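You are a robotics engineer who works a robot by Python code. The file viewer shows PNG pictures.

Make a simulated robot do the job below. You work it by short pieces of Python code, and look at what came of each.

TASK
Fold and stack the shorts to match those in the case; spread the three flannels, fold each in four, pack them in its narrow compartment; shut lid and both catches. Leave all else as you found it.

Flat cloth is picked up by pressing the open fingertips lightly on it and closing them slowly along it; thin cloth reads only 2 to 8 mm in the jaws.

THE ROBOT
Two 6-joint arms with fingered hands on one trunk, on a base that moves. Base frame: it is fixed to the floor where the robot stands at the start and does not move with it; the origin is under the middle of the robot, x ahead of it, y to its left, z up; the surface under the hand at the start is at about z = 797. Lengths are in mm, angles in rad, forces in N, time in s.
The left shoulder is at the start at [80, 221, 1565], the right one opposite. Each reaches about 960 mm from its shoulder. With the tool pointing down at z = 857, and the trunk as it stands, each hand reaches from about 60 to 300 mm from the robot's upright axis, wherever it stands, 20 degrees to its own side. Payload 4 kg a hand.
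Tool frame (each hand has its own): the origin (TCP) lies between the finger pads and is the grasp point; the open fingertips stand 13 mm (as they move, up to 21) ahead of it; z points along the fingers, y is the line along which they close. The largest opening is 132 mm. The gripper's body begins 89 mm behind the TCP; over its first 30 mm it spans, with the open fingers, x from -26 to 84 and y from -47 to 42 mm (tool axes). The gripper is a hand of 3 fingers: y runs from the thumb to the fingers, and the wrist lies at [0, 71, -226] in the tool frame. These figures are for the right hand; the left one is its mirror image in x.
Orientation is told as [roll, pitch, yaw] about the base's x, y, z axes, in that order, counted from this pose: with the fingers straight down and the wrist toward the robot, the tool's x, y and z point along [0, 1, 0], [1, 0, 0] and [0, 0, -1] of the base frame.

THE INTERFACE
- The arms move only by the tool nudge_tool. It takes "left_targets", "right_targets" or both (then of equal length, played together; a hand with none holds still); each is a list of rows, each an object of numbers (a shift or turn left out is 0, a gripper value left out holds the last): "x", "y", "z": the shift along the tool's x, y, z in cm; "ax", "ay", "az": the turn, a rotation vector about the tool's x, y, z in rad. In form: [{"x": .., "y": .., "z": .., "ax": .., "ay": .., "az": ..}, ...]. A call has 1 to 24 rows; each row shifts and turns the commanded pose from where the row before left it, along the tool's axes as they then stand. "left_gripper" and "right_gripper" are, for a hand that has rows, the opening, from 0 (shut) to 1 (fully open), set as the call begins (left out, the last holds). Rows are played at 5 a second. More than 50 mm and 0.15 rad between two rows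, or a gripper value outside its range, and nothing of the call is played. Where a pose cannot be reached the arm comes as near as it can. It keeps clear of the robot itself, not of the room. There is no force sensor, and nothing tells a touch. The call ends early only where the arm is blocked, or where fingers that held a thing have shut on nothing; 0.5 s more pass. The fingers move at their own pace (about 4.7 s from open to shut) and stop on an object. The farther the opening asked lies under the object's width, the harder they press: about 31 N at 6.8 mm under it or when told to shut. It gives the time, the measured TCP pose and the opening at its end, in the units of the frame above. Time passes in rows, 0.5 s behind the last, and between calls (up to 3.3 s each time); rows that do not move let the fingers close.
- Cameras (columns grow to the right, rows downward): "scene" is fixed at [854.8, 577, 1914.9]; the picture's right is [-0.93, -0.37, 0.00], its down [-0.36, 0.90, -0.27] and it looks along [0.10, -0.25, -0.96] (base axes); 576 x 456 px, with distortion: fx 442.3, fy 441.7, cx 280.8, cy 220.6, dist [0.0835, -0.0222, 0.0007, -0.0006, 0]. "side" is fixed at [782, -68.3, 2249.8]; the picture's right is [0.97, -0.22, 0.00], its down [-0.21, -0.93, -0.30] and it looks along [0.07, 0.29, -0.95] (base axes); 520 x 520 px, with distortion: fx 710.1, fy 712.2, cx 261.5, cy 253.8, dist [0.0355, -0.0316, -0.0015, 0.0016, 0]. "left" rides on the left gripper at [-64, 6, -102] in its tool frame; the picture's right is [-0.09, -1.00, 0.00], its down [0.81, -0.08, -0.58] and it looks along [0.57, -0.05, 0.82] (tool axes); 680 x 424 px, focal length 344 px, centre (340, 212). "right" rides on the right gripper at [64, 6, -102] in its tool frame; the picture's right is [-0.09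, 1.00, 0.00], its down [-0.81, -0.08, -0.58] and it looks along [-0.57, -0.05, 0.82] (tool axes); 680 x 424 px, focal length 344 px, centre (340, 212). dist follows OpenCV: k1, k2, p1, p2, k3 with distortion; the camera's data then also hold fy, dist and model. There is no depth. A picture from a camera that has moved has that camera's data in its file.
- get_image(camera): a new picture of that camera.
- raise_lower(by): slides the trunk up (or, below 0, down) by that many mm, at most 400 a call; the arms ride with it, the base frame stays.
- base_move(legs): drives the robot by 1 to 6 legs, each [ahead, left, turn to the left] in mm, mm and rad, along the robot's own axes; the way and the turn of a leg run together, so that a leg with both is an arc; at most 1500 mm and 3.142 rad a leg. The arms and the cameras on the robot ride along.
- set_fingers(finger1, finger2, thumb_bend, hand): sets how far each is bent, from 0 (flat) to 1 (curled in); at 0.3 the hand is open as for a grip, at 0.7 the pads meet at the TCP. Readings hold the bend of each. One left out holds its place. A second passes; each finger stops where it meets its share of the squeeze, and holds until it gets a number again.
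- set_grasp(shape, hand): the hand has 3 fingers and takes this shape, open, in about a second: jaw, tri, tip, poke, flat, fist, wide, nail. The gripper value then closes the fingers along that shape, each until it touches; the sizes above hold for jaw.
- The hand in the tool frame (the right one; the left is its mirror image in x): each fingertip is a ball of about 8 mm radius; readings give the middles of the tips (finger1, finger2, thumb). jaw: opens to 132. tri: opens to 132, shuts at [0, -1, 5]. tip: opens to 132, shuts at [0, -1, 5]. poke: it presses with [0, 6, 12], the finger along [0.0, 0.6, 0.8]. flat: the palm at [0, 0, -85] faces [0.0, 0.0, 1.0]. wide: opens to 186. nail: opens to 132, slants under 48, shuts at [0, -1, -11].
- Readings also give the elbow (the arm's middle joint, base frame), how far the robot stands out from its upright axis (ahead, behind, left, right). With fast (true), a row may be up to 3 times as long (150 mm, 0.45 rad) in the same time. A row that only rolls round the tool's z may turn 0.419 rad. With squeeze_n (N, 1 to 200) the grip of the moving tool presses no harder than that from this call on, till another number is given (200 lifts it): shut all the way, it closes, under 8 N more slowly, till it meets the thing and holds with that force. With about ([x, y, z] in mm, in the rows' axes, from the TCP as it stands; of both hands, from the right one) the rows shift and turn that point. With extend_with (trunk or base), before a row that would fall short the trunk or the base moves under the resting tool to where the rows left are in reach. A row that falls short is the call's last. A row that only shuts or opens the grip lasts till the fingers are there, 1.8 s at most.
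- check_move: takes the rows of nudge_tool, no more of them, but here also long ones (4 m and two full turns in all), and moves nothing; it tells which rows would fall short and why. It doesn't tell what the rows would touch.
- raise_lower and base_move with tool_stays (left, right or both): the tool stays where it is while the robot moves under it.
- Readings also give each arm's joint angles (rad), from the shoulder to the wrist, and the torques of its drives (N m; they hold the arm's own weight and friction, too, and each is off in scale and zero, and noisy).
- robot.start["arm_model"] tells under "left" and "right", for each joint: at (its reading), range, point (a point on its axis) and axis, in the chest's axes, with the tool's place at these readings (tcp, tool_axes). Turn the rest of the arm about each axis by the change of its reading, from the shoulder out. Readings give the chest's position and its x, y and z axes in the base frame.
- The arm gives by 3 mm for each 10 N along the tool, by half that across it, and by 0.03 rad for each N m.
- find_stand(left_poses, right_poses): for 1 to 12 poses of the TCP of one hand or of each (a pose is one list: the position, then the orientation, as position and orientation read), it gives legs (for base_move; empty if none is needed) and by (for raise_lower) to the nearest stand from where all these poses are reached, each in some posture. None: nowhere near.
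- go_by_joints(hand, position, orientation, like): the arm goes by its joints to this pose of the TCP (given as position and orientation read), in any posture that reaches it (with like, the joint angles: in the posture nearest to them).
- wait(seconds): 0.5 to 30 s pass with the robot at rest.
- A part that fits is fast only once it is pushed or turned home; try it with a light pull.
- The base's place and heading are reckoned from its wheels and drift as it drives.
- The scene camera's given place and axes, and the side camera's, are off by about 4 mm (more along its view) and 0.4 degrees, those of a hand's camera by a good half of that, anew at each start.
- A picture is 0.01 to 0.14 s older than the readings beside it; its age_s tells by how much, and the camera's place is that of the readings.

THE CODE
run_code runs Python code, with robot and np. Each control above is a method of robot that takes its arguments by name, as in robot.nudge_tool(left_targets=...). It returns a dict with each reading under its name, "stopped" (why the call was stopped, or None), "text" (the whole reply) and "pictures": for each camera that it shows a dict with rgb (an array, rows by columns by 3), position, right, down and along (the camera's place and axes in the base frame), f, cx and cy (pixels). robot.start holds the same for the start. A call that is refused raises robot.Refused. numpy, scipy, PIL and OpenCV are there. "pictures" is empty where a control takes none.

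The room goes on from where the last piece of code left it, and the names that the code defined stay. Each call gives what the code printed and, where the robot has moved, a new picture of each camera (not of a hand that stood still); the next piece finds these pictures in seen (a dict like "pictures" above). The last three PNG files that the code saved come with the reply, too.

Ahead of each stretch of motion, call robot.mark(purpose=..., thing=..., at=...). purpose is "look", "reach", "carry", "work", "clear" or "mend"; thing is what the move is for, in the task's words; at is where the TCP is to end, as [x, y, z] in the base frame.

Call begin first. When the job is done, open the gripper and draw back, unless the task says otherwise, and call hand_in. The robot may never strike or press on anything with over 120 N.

Request:
begin()

```text
The code runs in /workdir/runs/start0.
time_s: 0.0
left_position: [582.3, 353.2, 926.4]
left_orientation: [-0.002, 0.002, 0.002]
left_width: 131.8
left_shape: jaw
left_bend: [0.3, 0.3, 0.3]
left_fingertips: [[-11.9, 73.8, 4.5], [12.6, 74.7, 5.8], [0.1, -74.9, 4.3]]
left_joint angles: [0.229, 0.721, 0.0, 0.496, -0.152, -1.897, -0.225]
left_joint torques: [-0.1, 20.02, -0.6, 7.45, 0.18, -0.41, -0.05]
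left_elbow: [349.0, 283.0, 1309.0]
right_position: [668.8, -138.8, 1049.0]
right_orientation: [0.0, 0.002, 0.0]
right_width: 131.8
right_shape: jaw
right_bend: [0.3, 0.3, 0.3]
right_fingertips: [[11.3, 73.9, 5.1], [-11.2, 73.9, 4.9], [0.0, -73.9, 3.4]]
right_joint angles: [-0.124, 1.007, 0.0, 0.319, 0.087, -2.018, 0.133]
right_joint torques: [-0.43, 22.53, 0.17, 2.47, -0.26, -0.84, 0.13]
right_elbow: [415.0, -179.0, 1397.0]
trunk travel left (down, up): [-818.0, 22.0]
robot x, y, heading: [-1.7, 2.5, 0.001]
stands out: [800.0, 290.0, 400.0, 300.0]
chest position: [6.1, 1.0, 1564.9]
chest axes: [[1.0, 0.0, -0.0039], [0.0, 1.0, -0.0006], [0.0039, 0.0006, 1.0]]
at 0 s; pictures: scene, right, left, side
```

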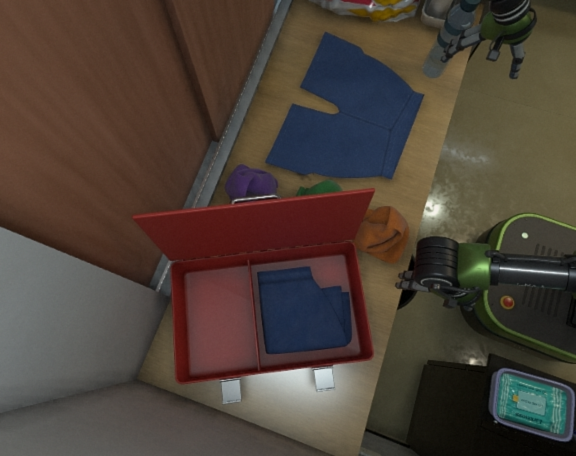

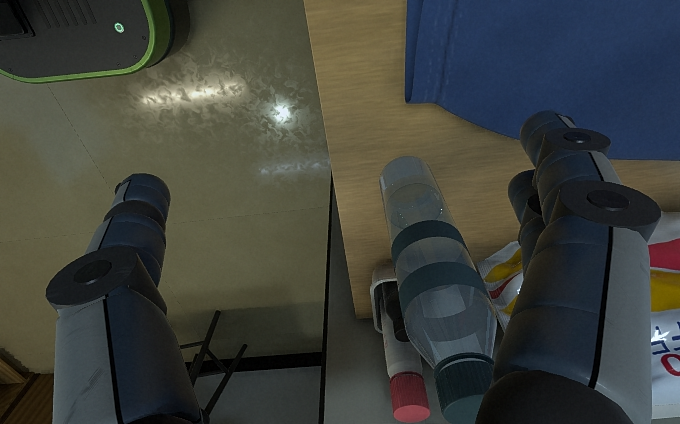

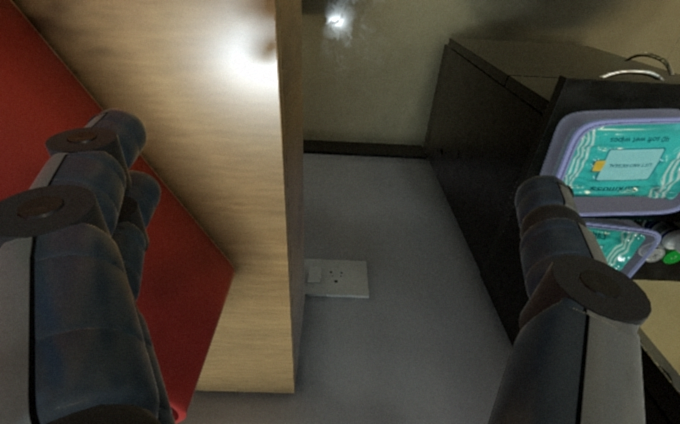

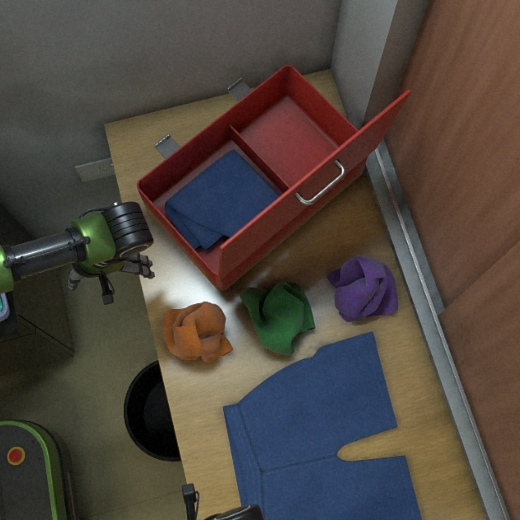

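```python
import numpy as np, cv2, json, os
from PIL import Image, ImageDraw
print(robot.start.keys())
for k,v in robot.start.items():
    if k not in('pictures','text'): print(k, v)
P=robot.start['pictures']
for k,v in P.items():
    print(k,{a:(b if a!='rgb' else b.shape) for a,b in v.items()})
print(os.getcwd(), os.listdir('.'))
Image.fromarray(P['scene']['rgb']).resize((1728,1368),Image.LANCZOS).save('a.png')
Image.fromarray(P['side']['rgb']).resize((1560,1560),Image.LANCZOS).save('b.png')
```

```text
dict_keys(['stopped', 'text', 'time_s', 'left_position', 'left_orientation', 'left_width', 'left_shape', 'left_bend', 'left_fingertips', 'left_joint angles', 'left_joint torques', 'left_elbow', 'right_position', 'right_orientation', 'right_width', 'right_shape', 'right_bend', 'right_fingertips', 'right_joint angles', 'right_joint torques', 'right_elbow', 'trunk travel left (down, up)', 'robot x, y, heading', 'stands out', 'chest position', 'chest axes', 'pictures', 'arm_model'])
stopped None
time_s 0.0
left_position [582.3, 353.2, 926.4]
left_orientation [-0.002, 0.002, 0.002]
left_width 131.8
left_shape jaw
left_bend [0.3, 0.3, 0.3]
left_fingertips [[-11.9, 73.8, 4.5], [12.6, 74.7, 5.8], [0.1, -74.9, 4.3]]
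left_joint angles [0.229, 0.721, 0.0, 0.496, -0.152, -1.897, -0.225]
left_joint torques [-0.1, 20.02, -0.6, 7.45, 0.18, -0.41, -0.05]
left_elbow [349.0, 283.0, 1309.0]
right_position [668.8, -138.8, 1049.0]
right_orientation [0.0, 0.002, 0.0]
right_width 131.8
right_shape jaw
right_bend [0.3, 0.3, 0.3]
right_fingertips [[11.3, 73.9, 5.1], [-11.2, 73.9, 4.9], [0.0, -73.9, 3.4]]
right_joint angles [-0.124, 1.007, 0.0, 0.319, 0.087, -2.018, 0.133]
right_joint torques [-0.43, 22.53, 0.17, 2.47, -0.26, -0.84, 0.13]
right_elbow [415.0, -179.0, 1397.0]
trunk travel left (down, up) [-818.0, 22.0]
robot x, y, heading [-1.7, 2.5, 0.001]
stands out [800.0, 290.0, 400.0, 300.0]
chest position [6.1, 1.0, 1564.9]
chest axes [[1.0, 0.0, -0.0039], [0.0, 1.0, -0.0006], [0.0039, 0.0006, 1.0]]
arm_model {'left': {'at': [0.22794, 0.72152, 0.0, 0.49637, -0.15272, -1.8977, -0.22497], 'range': [[-1.8675, 1.8675], [-1.15192, 2.16421], [0.0, 0.0], [0.03491, 2.56563], [-2.86234, 2.86234], [-2.00713, 2.00713], [-3.00197, 3.00197]], 'point': [[73.5, 219.8, 104.2], [73.9, 219.9, 0.6], [146.7, 236.7, -83.6], [344.0, 282.4, -254.8], [431.5, 302.7, -327.9], [644.4, 352.1, -407.4], [599.8, 352.0, -461.3]], 'axis': [[-0.0039, -0.0006, 1.0], [0.2259, -0.9741, 0.0003], [0.0, 0.0, 0.0], [0.2259, -0.9741, 0.0003], [-0.9154, -0.2122, 0.3419], [0.1727, -0.9746, -0.1426], [0.6382, 0.0004, 0.7698]], 'slides': [False, False, False, False, False, False, False], 'tcp': [575.1, 352.0, -633.5], 'tool_axes': [[-0.0009, 1.0, 0.0002], [1.0, 0.0009, 0.0059], [0.0059, 0.0002, -1.0]]}, 'right': {'at': [-0.12374, 1.00758, 0.0, 0.31887, 0.08762, -2.01725, 0.13317], 'range': [[-1.8675, 1.8675], [-1.15192, 2.16421], [0.0, 0.0], [0.03491, 2.56563], [-2.86234, 2.86234], [-2.00713, 2.00713], [-3.00197, 3.00197]], 'point': [[73.5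, -221.9, 103.9], [73.9, -221.8, 0.3], [168.6, -210.0, -59.4], [409.3, -180.1, -166.5], [505.9, -168.1, -229.4], [730.0, -140.2, -284.8], [685.3, -140.2, -338.7]], 'axis': [[0.0039, 0.0006, -1.0], [0.1234, -0.9924, -0.0001], [0.0, 0.0, 0.0], [0.1234, -0.9924, -0.0001], [0.9638, 0.1199, -0.2381], [0.1023, -0.9911, -0.0851], [-0.6382, 0.0003, -0.7699]], 'slides': [False, False, False, False, False, False, False], 'tcp': [660.6, -140.1, -510.8], 'tool_axes': [[-0.0001, 1.0, 0.0004], [1.0, 0.0001, 0.006], [0.006, 0.0004, -1.0]]}}
scene {'position': array([ 854.8,  577. , 1914.9]), 'right': array([-0.9292, -0.3696,  0.    ]), 'down': array([-0.3561,  0.8951, -0.2683]), 'along': array([ 0.0992, -0.2493, -0.9633]), 'f': 442.3, 'cx': 280.8, 'cy': 220.6, 'fy': 441.7, 'dist': array([ 0.0835, -0.0222,  0.0007, -0.0006,  0.    ]), 'model': 'radial', 'age_s': 0.032, 'rgb': (456, 576, 3)}
right {'position': array([ 675. ,  -74.1, 1151. ]), 'right': array([ 0.9957, -0.0924, -0.0025]), 'down': array([-0.0741, -0.8136,  0.5767]), 'along': array([-0.0552, -0.574 , -0.8169]), 'f': 343.9, 'cx': 340.0, 'cy': 212.0, 'age_s': 0.02, 'rgb': (424, 680, 3)}
left {'position': array([ 588.3,  290.9, 1027.1]), 'right': array([-0.9956, -0.0937,  0.0027]), 'down': array([-0.0752,  0.8155,  0.5739]), 'along': array([-0.0559,  0.5712, -0.819 ]), 'f': 343.9, 'cx': 340.0, 'cy': 212.0, 'age_s': 0.022, 'rgb': (424, 680, 3)}
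side {'position': array([ 782. ,  -68.3, 2249.8]), 'right': array([ 0.9745, -0.2246,  0.    ]), 'down': array([-0.2144, -0.9305, -0.2969]), 'along': array([ 0.0667,  0.2893, -0.9549]), 'f': 710.1, 'cx': 261.5, 'cy': 253.8, 'fy': 712.2, 'dist': array([ 0.0355, -0.0316, -0.0015,  0.0016,  0.    ]), 'model': 'radial', 'age_s': 0.014, 'rgb': (520, 520, 3)}
/workdir/runs/start0 ['now.json', '.link', '.new', '.mark', '.shown', 'printed.txt', 'pics']
at 0 s; pictures: a.png, b.png
```

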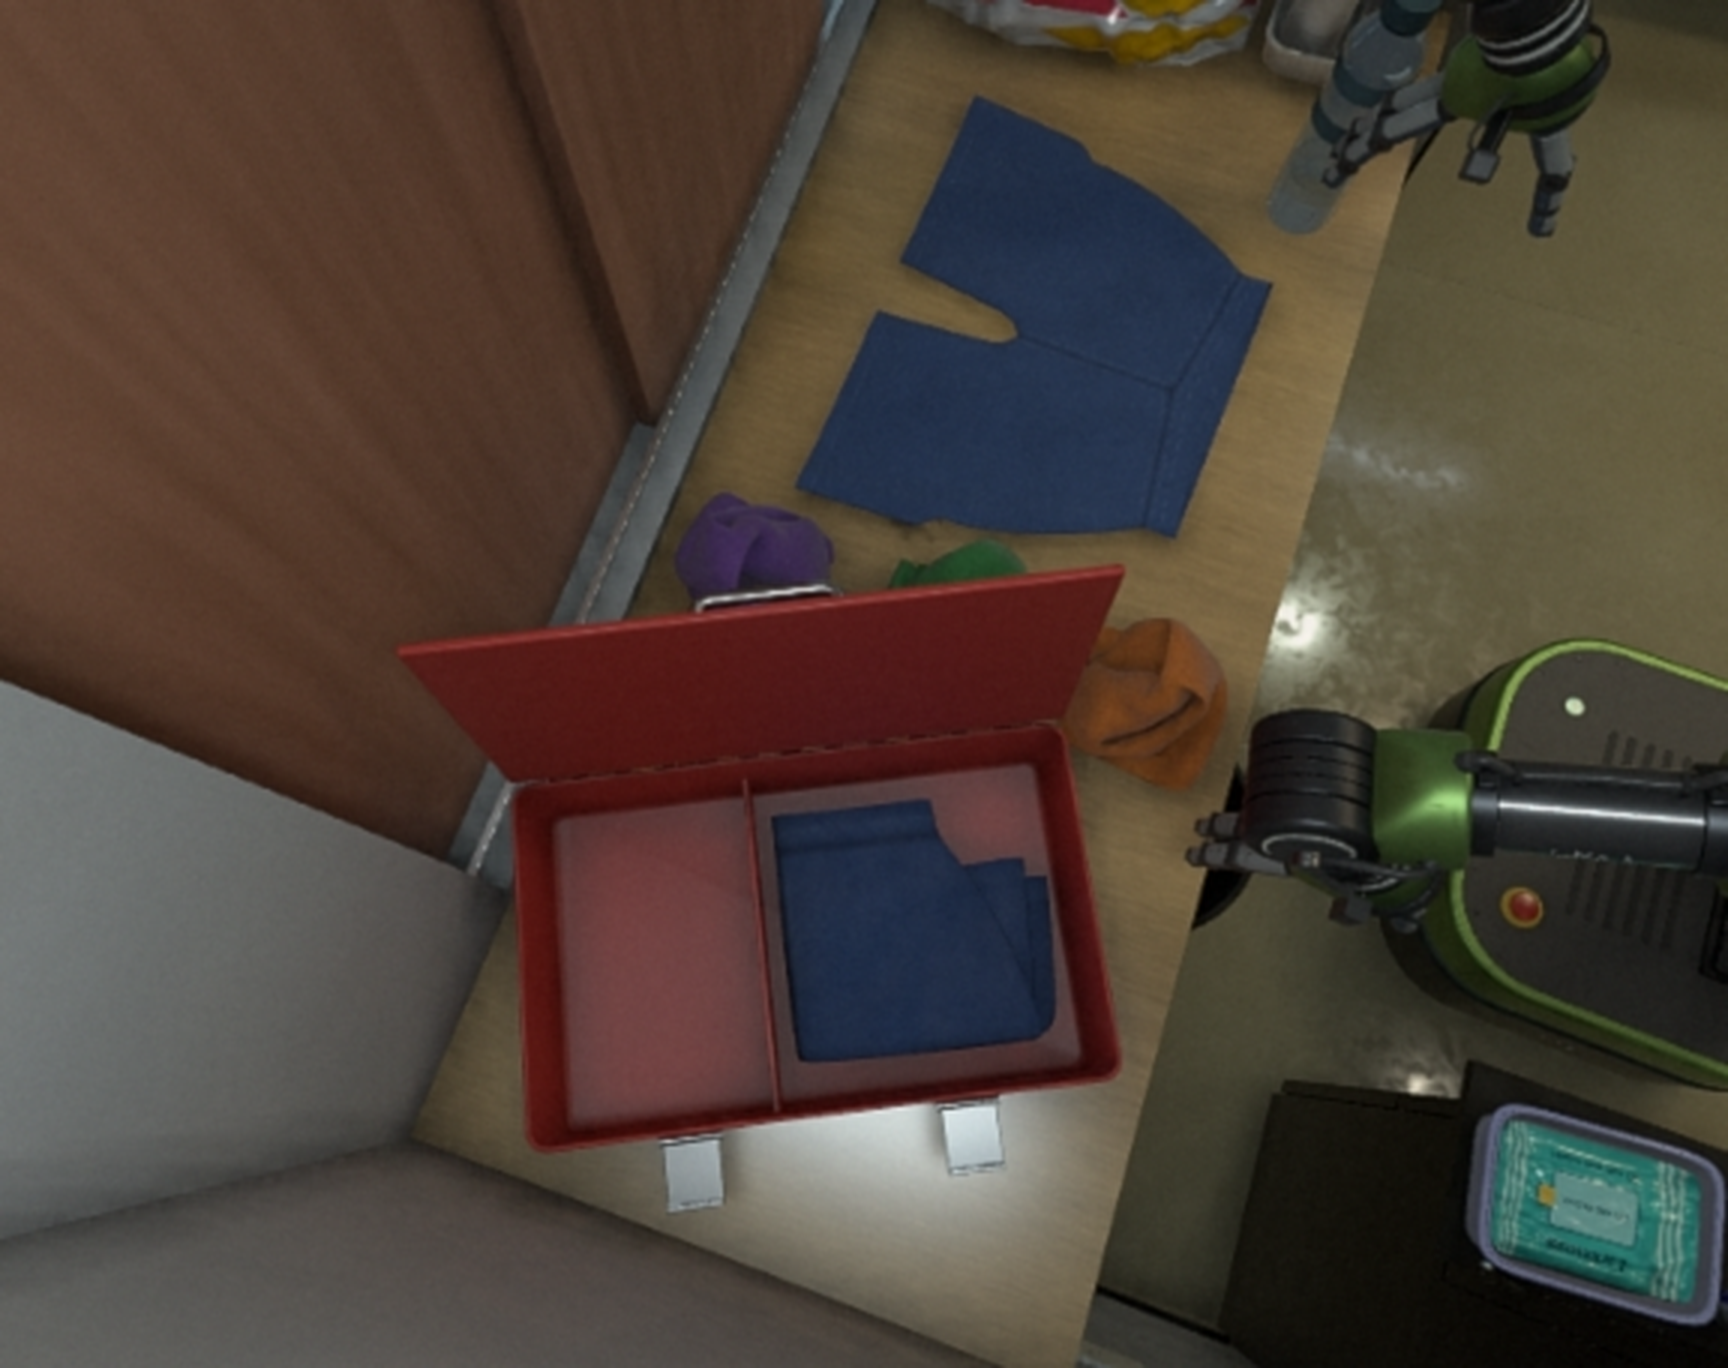

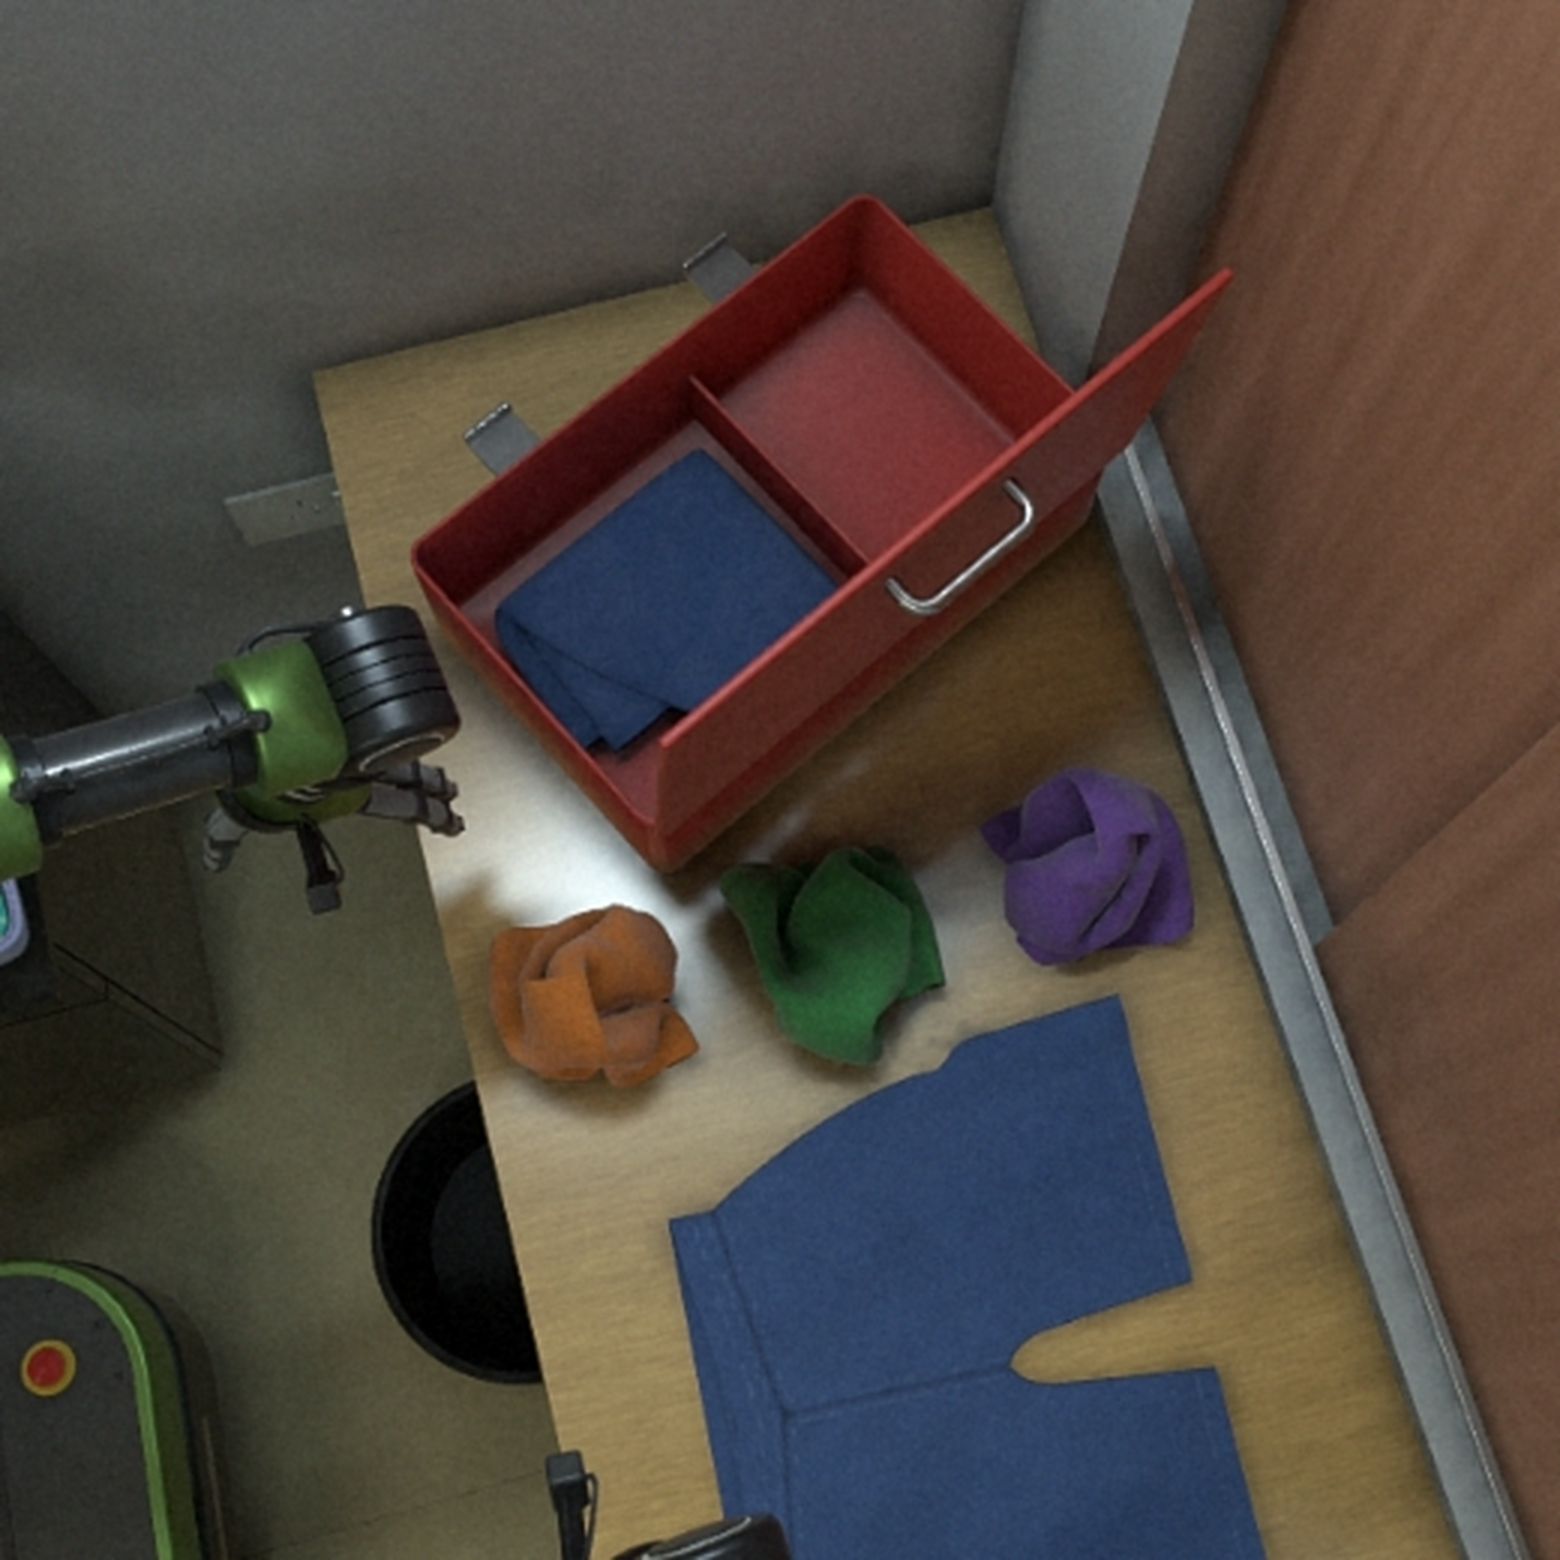

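```python
from scipy.spatial.transform import Rotation as Rot
def camR(c): 
    R=np.array([c['right'],c['down'],c['along']],float)
    U,S,Vt=np.linalg.svd(R); return U@Vt
def camK(c): return np.array([[c['f'],0,c['cx']],[0,c.get('fy',c['f']),c['cy']],[0,0,1.]])
def proj(c,X):
    X=np.asarray(X,float); sh=X.shape[:-1]; X=X.reshape(-1,3)
    Y=(X-np.array(c['position']))@camR(c).T
    x=Y[:,0]/Y[:,2]; y=Y[:,1]/Y[:,2]
    if 'dist' in c:
        k1,k2,p1,p2,k3=c['dist']; r2=x*x+y*y; r2c=np.minimum(r2,1.5); d=1+k1*r2c+k2*r2c**2+k3*r2c**3
        x,y=x*d+2*p1*x*y+p2*(r2+2*x*x), y*d+p1*(r2+2*y*y)+2*p2*x*y
    u=c['f']*x+c['cx']; v=c.get('fy',c['f'])*y+c['cy']
    u[Y[:,2]<=0]=-1e4
    return np.stack([u,v],-1).reshape(sh+(2,))
def ray(c,uv):
    p=cv2.undistortPoints(np.array([[uv]],float),camK(c),np.array(c.get('dist',np.zeros(5)),float))[0,0]
    d=camR(c).T@np.array([p[0],p[1],1]); return np.array(c['position'],float), d/np.linalg.norm(d)
def onz(c,uv,z):
    o,d=ray(c,uv); return o+d*(z-o[2])/d[2]
def tri(*pairs):
    A=np.zeros((3,3));b=np.zeros(3);rs=[]
    for c,uv in pairs:
        o,d=ray(c,uv); M=np.eye(3)-np.outer(d,d); A+=M; b+=M@o; rs.append((o,M))
    X=np.linalg.solve(A,b); return X.round(1), [round(float(np.linalg.norm(M@(X-o))),1) for o,M in rs]
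def ortho(c,z,xr,yr,s=1.0,grid=50,gain=1.0,marks=(),rgb=None):
    # x up, y left
    xs=np.arange(xr[1],xr[0],-1/s); ys=np.arange(yr[1],yr[0],-1/s)
    Yg,Xg=np.meshgrid(ys,xs); pts=np.stack([Xg,Yg,np.full_like(Xg,z)],-1)
    uv=proj(c,pts).astype(np.float32)
    src=c['rgb'] if rgb is None else rgb
    im=cv2.remap(src.astype(np.float32),uv[...,0],uv[...,1],cv2.INTER_CUBIC)
    im=np.clip(255*(np.clip(im,0,255)/255)**(1/gain),0,255).astype(np.uint8)
    I=Image.fromarray(im); d=ImageDraw.Draw(I,'RGBA')
    if grid:
        for x in range(int(np.ceil(xr[0]/grid)*grid),int(xr[1])+1,grid):
            d.line([(0,(xr[1]-x)*s),(I.size[0],(xr[1]-x)*s)],fill=(255,255,255,50)); d.text((2,(xr[1]-x)*s),str(x),fill=(255,255,0,255))
        for y in range(int(np.ceil(yr[0]/grid)*grid),int(yr[1])+1,grid):
            d.line([((yr[1]-y)*s,0),((yr[1]-y)*s,I.size[1])],fill=(255,255,255,50)); d.text(((yr[1]-y)*s+2,2),str(y),fill=(255,255,0,255))
    for m in marks:
        u,v=(yr[1]-m[1])*s,(xr[1]-m[0])*s; d.ellipse([u-3,v-3,u+3,v+3],outline=(255,0,255,255))
    return I
def getim(cam,n=1):
    ims=[robot.get_image(camera=cam)['pictures'][cam] for _ in range(n)]
    c=dict(ims[-1]); c['rgb']=np.mean([i['rgb'].astype(np.float32) for i in ims],0).round().astype(np.uint8); return c
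def crop(c,u0,v0,u1,v1,s=6,gain=1.0,grid=10,marks=()):
    a=c['rgb'][v0:v1,u0:u1].astype(np.float32); a=255*(a/255)**(1/gain)
    I=Image.fromarray(a.clip(0,255).astype(np.uint8)).resize(((u1-u0)*s,(v1-v0)*s),Image.BICUBIC); d=ImageDraw.Draw(I,'RGBA')
    if grid:
        for u in range(-(-u0//grid)*grid,u1,grid):
            x=(u-u0+.5)*s; d.line([(x,0),(x,I.size[1])],fill=(255,255,255,35)); d.text((x+1,1),str(u),fill=(255,255,0,255))
        for v in range(-(-v0//grid)*grid,v1,grid):
            y=(v-v0+.5)*s; d.line([(0,y),(I.size[0],y)],fill=(255,255,255,35)); d.text((1,y+1),str(v),fill=(255,255,0,255))
    for m in marks:
        m=np.asarray(m,float)
        if len(m)==3: m=proj(c,m)
        x,y=(m[0]-u0+.5)*s,(m[1]-v0+.5)*s; d.ellipse([x-3,y-3,x+3,y+3],outline=(255,0,255,255))
    return I
S0=getim('scene',4); D0=getim('side',4)
ortho(S0,797,(500,1350),(-400,950),1.2,gain=1.4).save('a.png')
ortho(D0,797,(500,1350),(-400,950),1.2,gain=1.4).save('b.png')
```

```text
at 0 s; pictures: a.png, b.png
```

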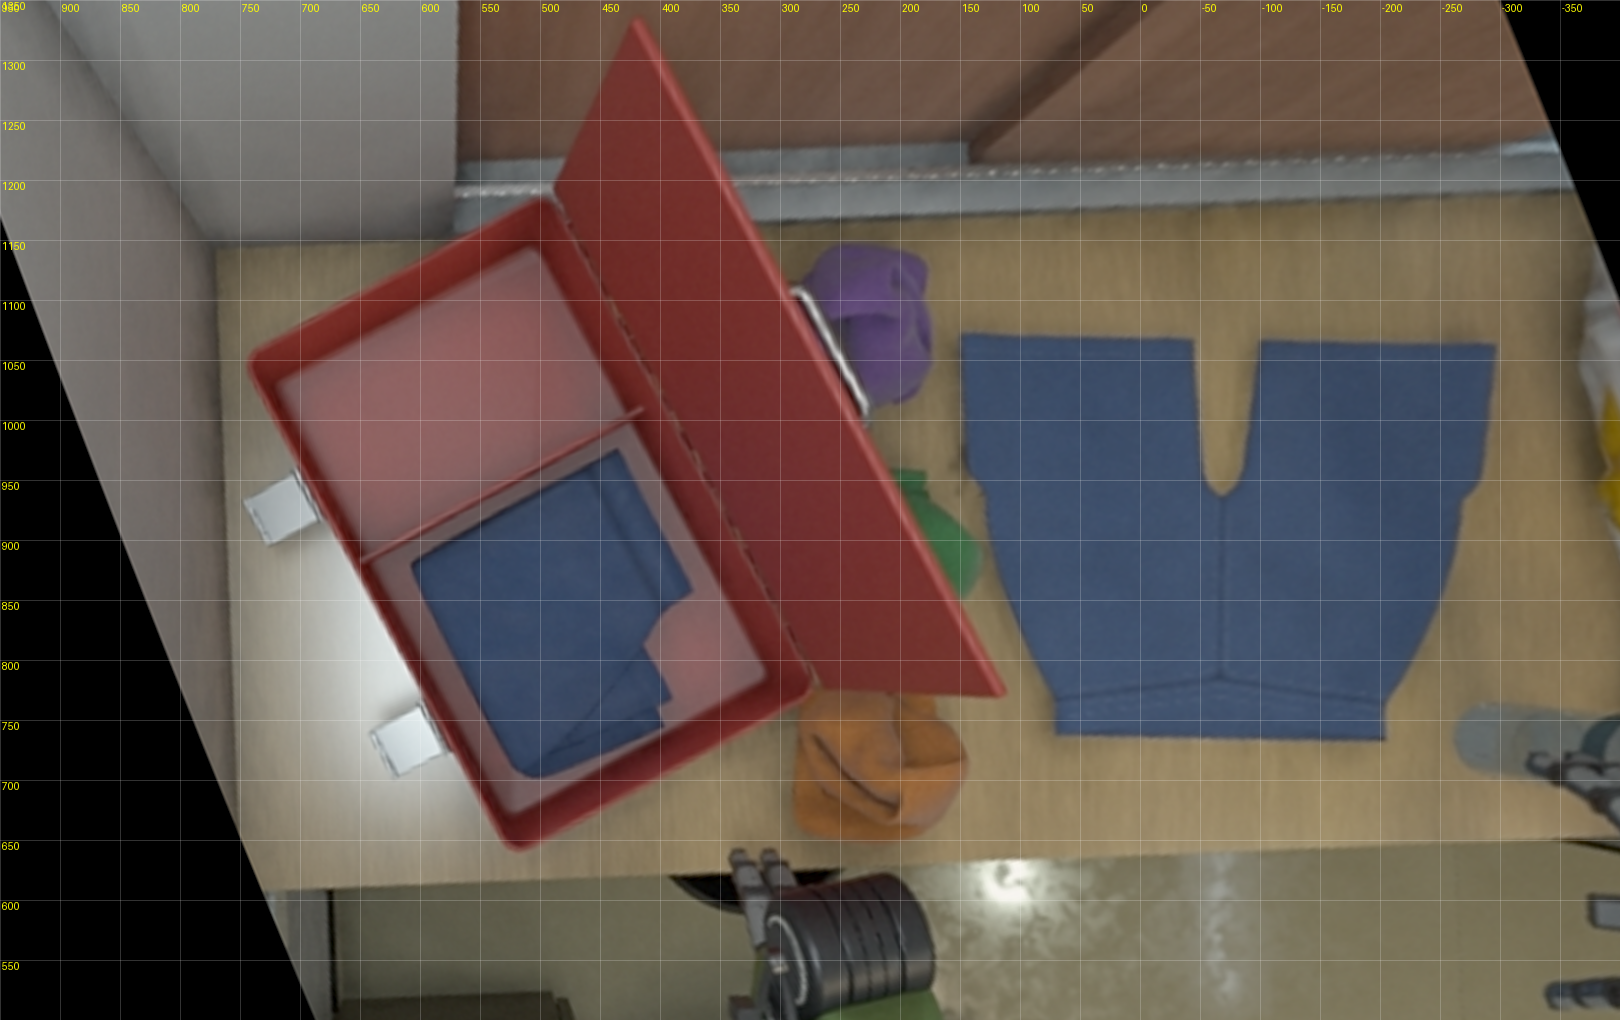

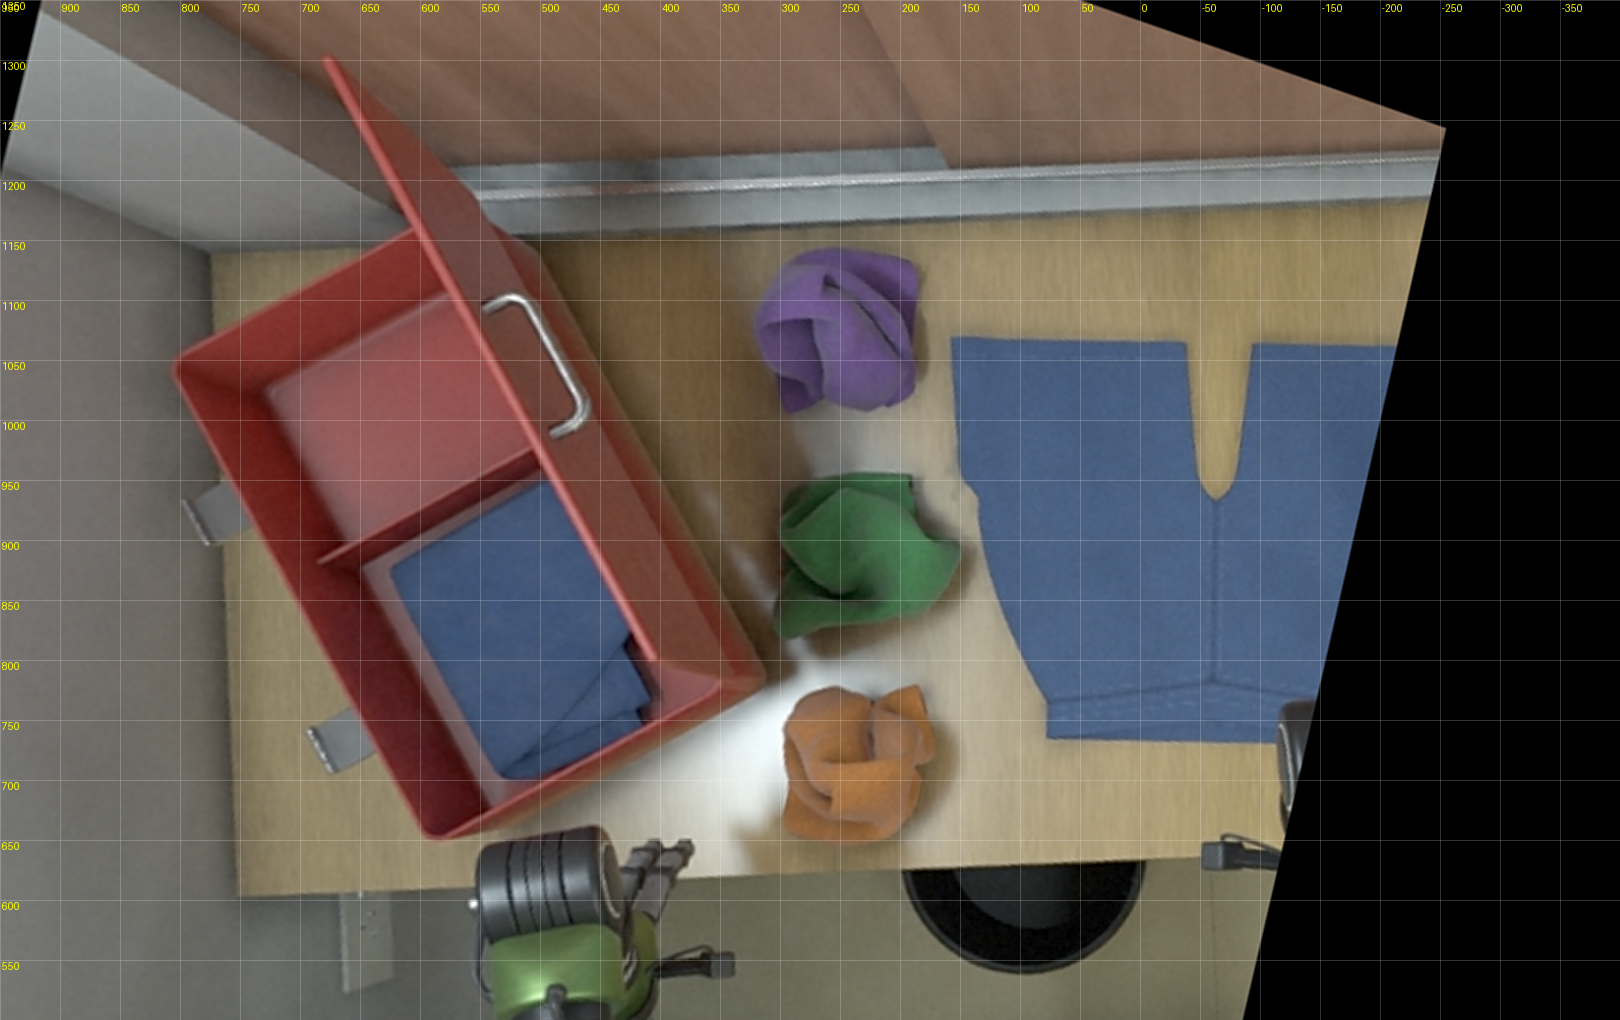

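```python
S0=getim('scene',12); D0=getim('side',12)
crop(S0,235,240,385,385,9,gain=1.8,grid=0).save('a.png')
crop(D0,140,120,310,280,8,gain=1.8,grid=0).save('b.png')
crop(S0,250,20,440,195,7,gain=1.6,grid=0).save('c.png')
```

```text
at 0 s; pictures: a.png, b.png, c.png
```

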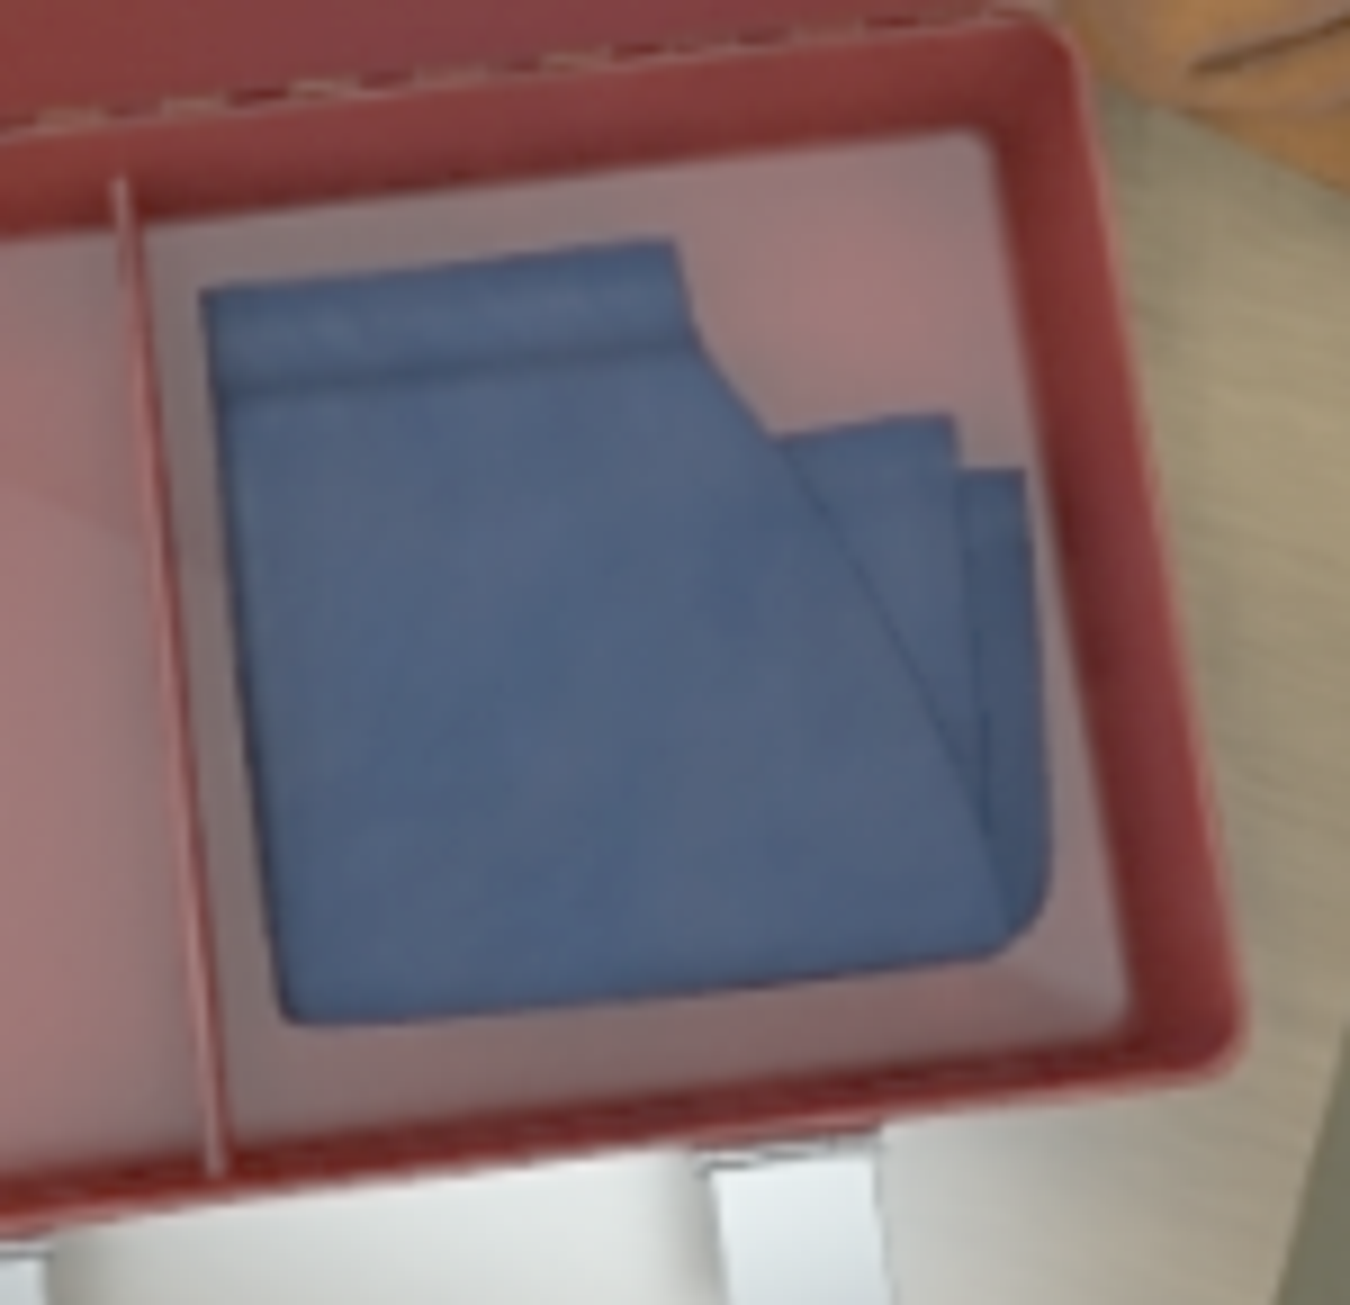

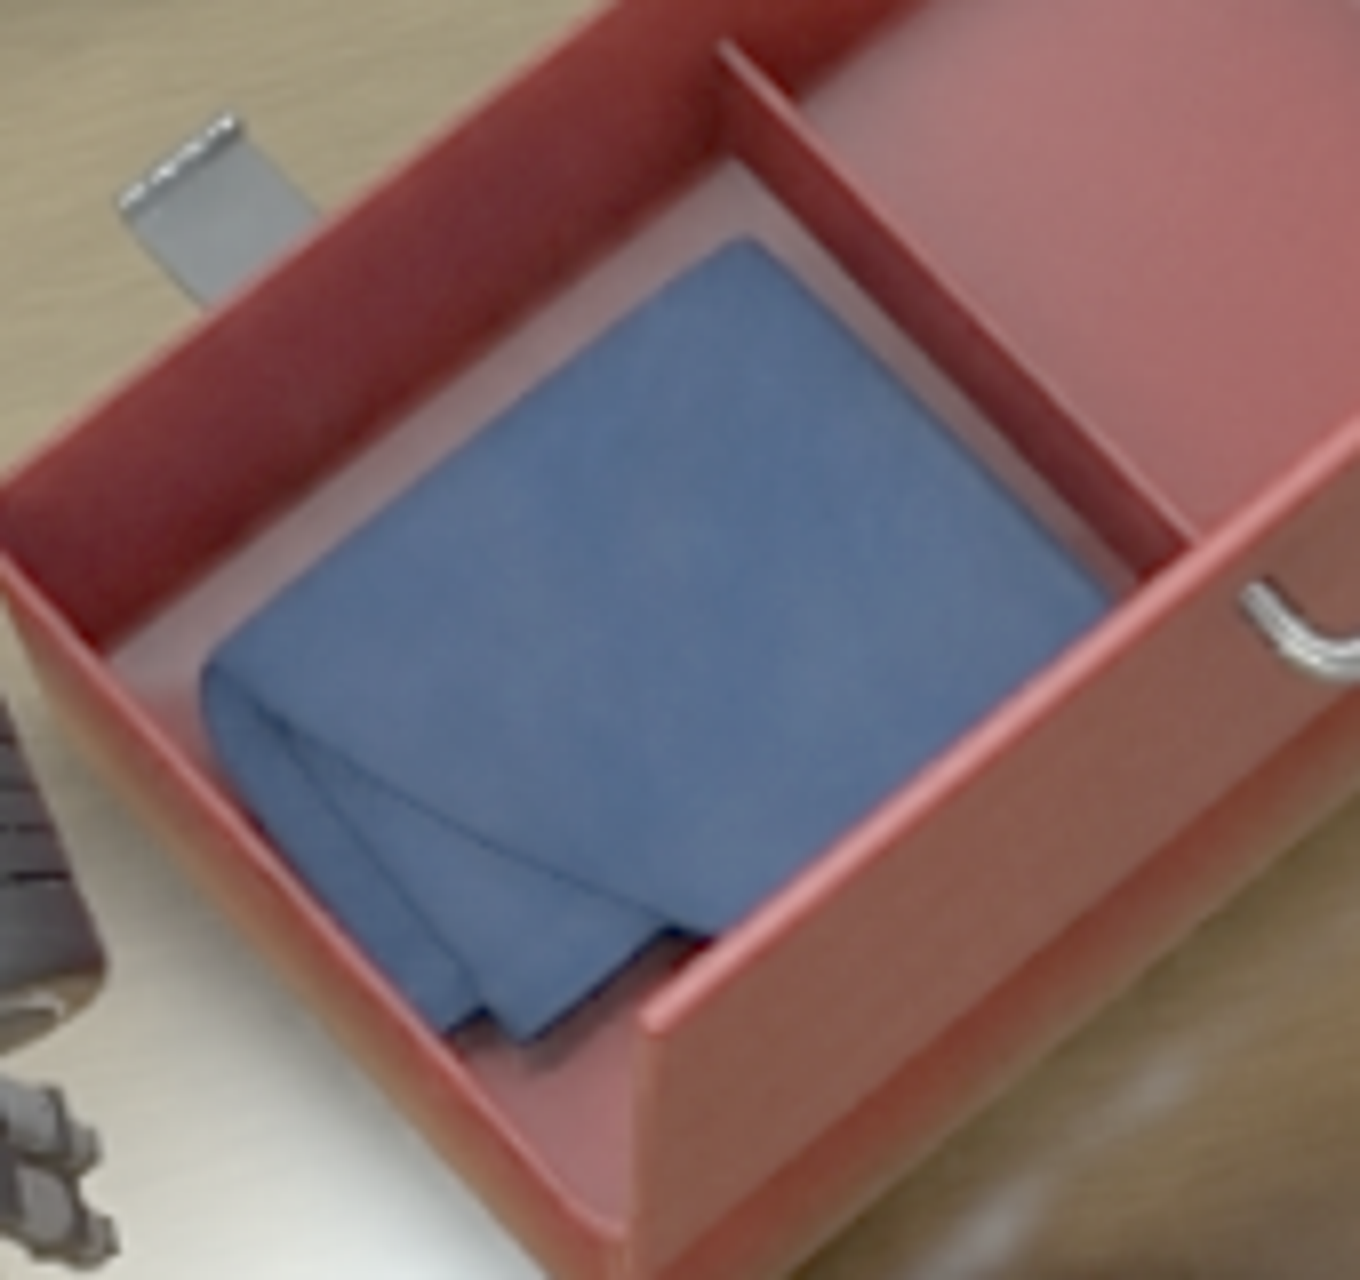

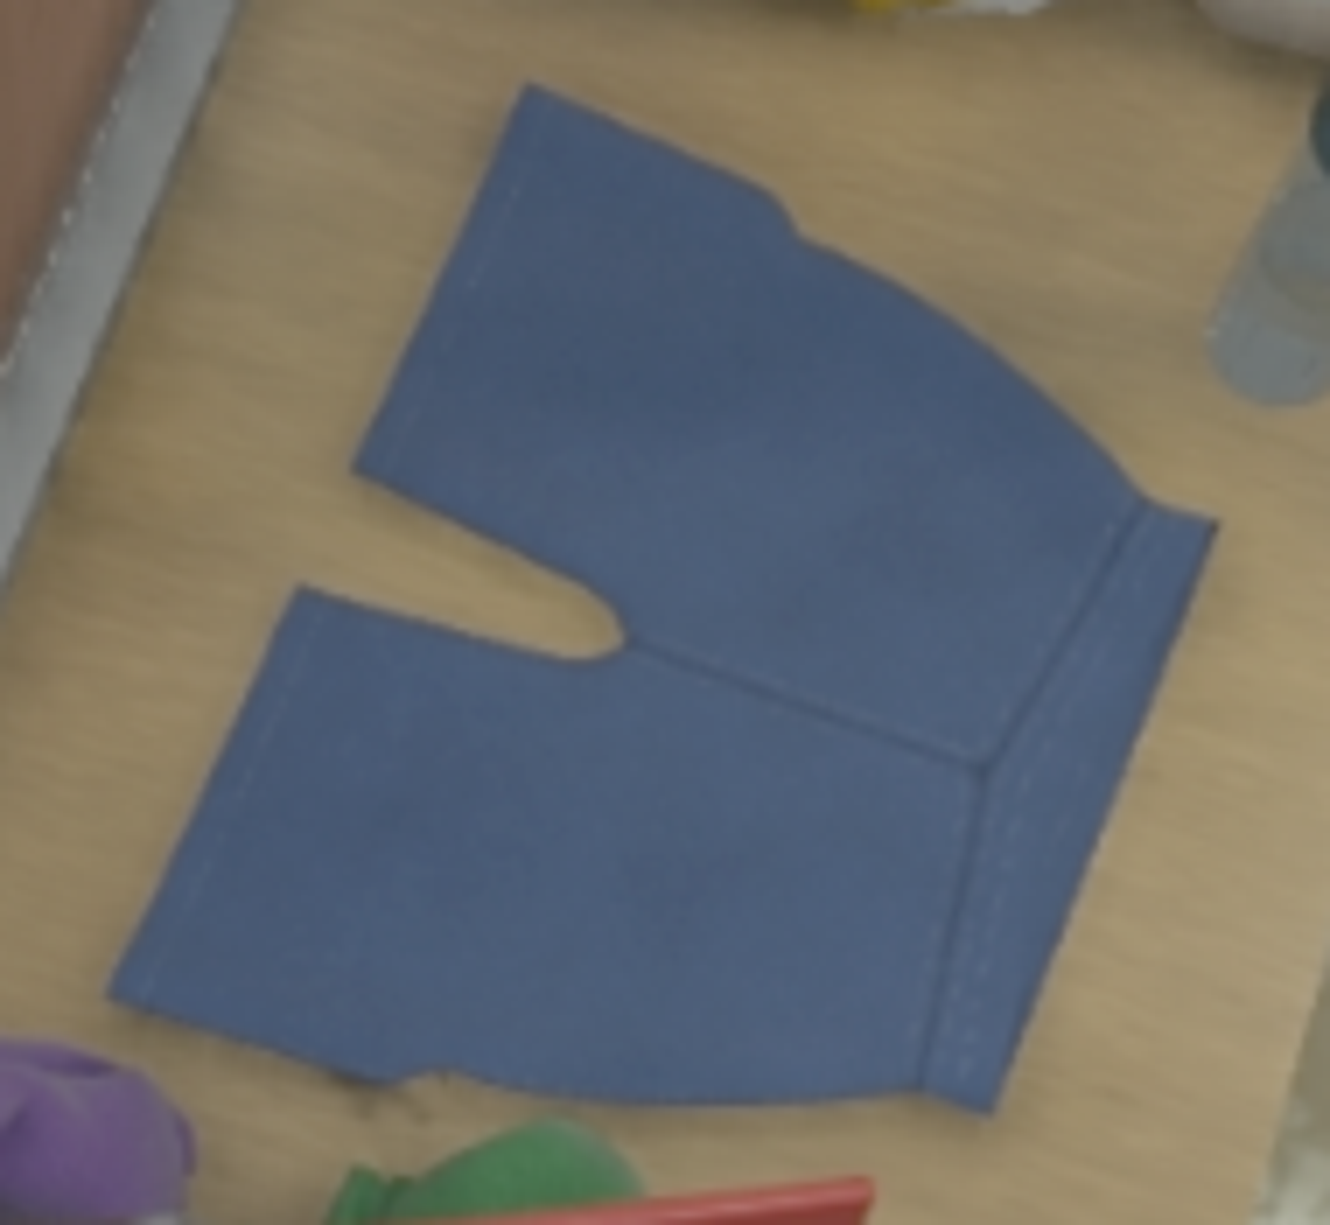

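```python
crop(S0,125,175,260,415,6,gain=1.5).save('a.png')
crop(S0,260,175,395,415,6,gain=1.5).save('b.png')
crop(D0,125,55,425,300,5,gain=1.5).save('c.png')
```

```text
at 0 s; pictures: a.png, b.png, c.png
```

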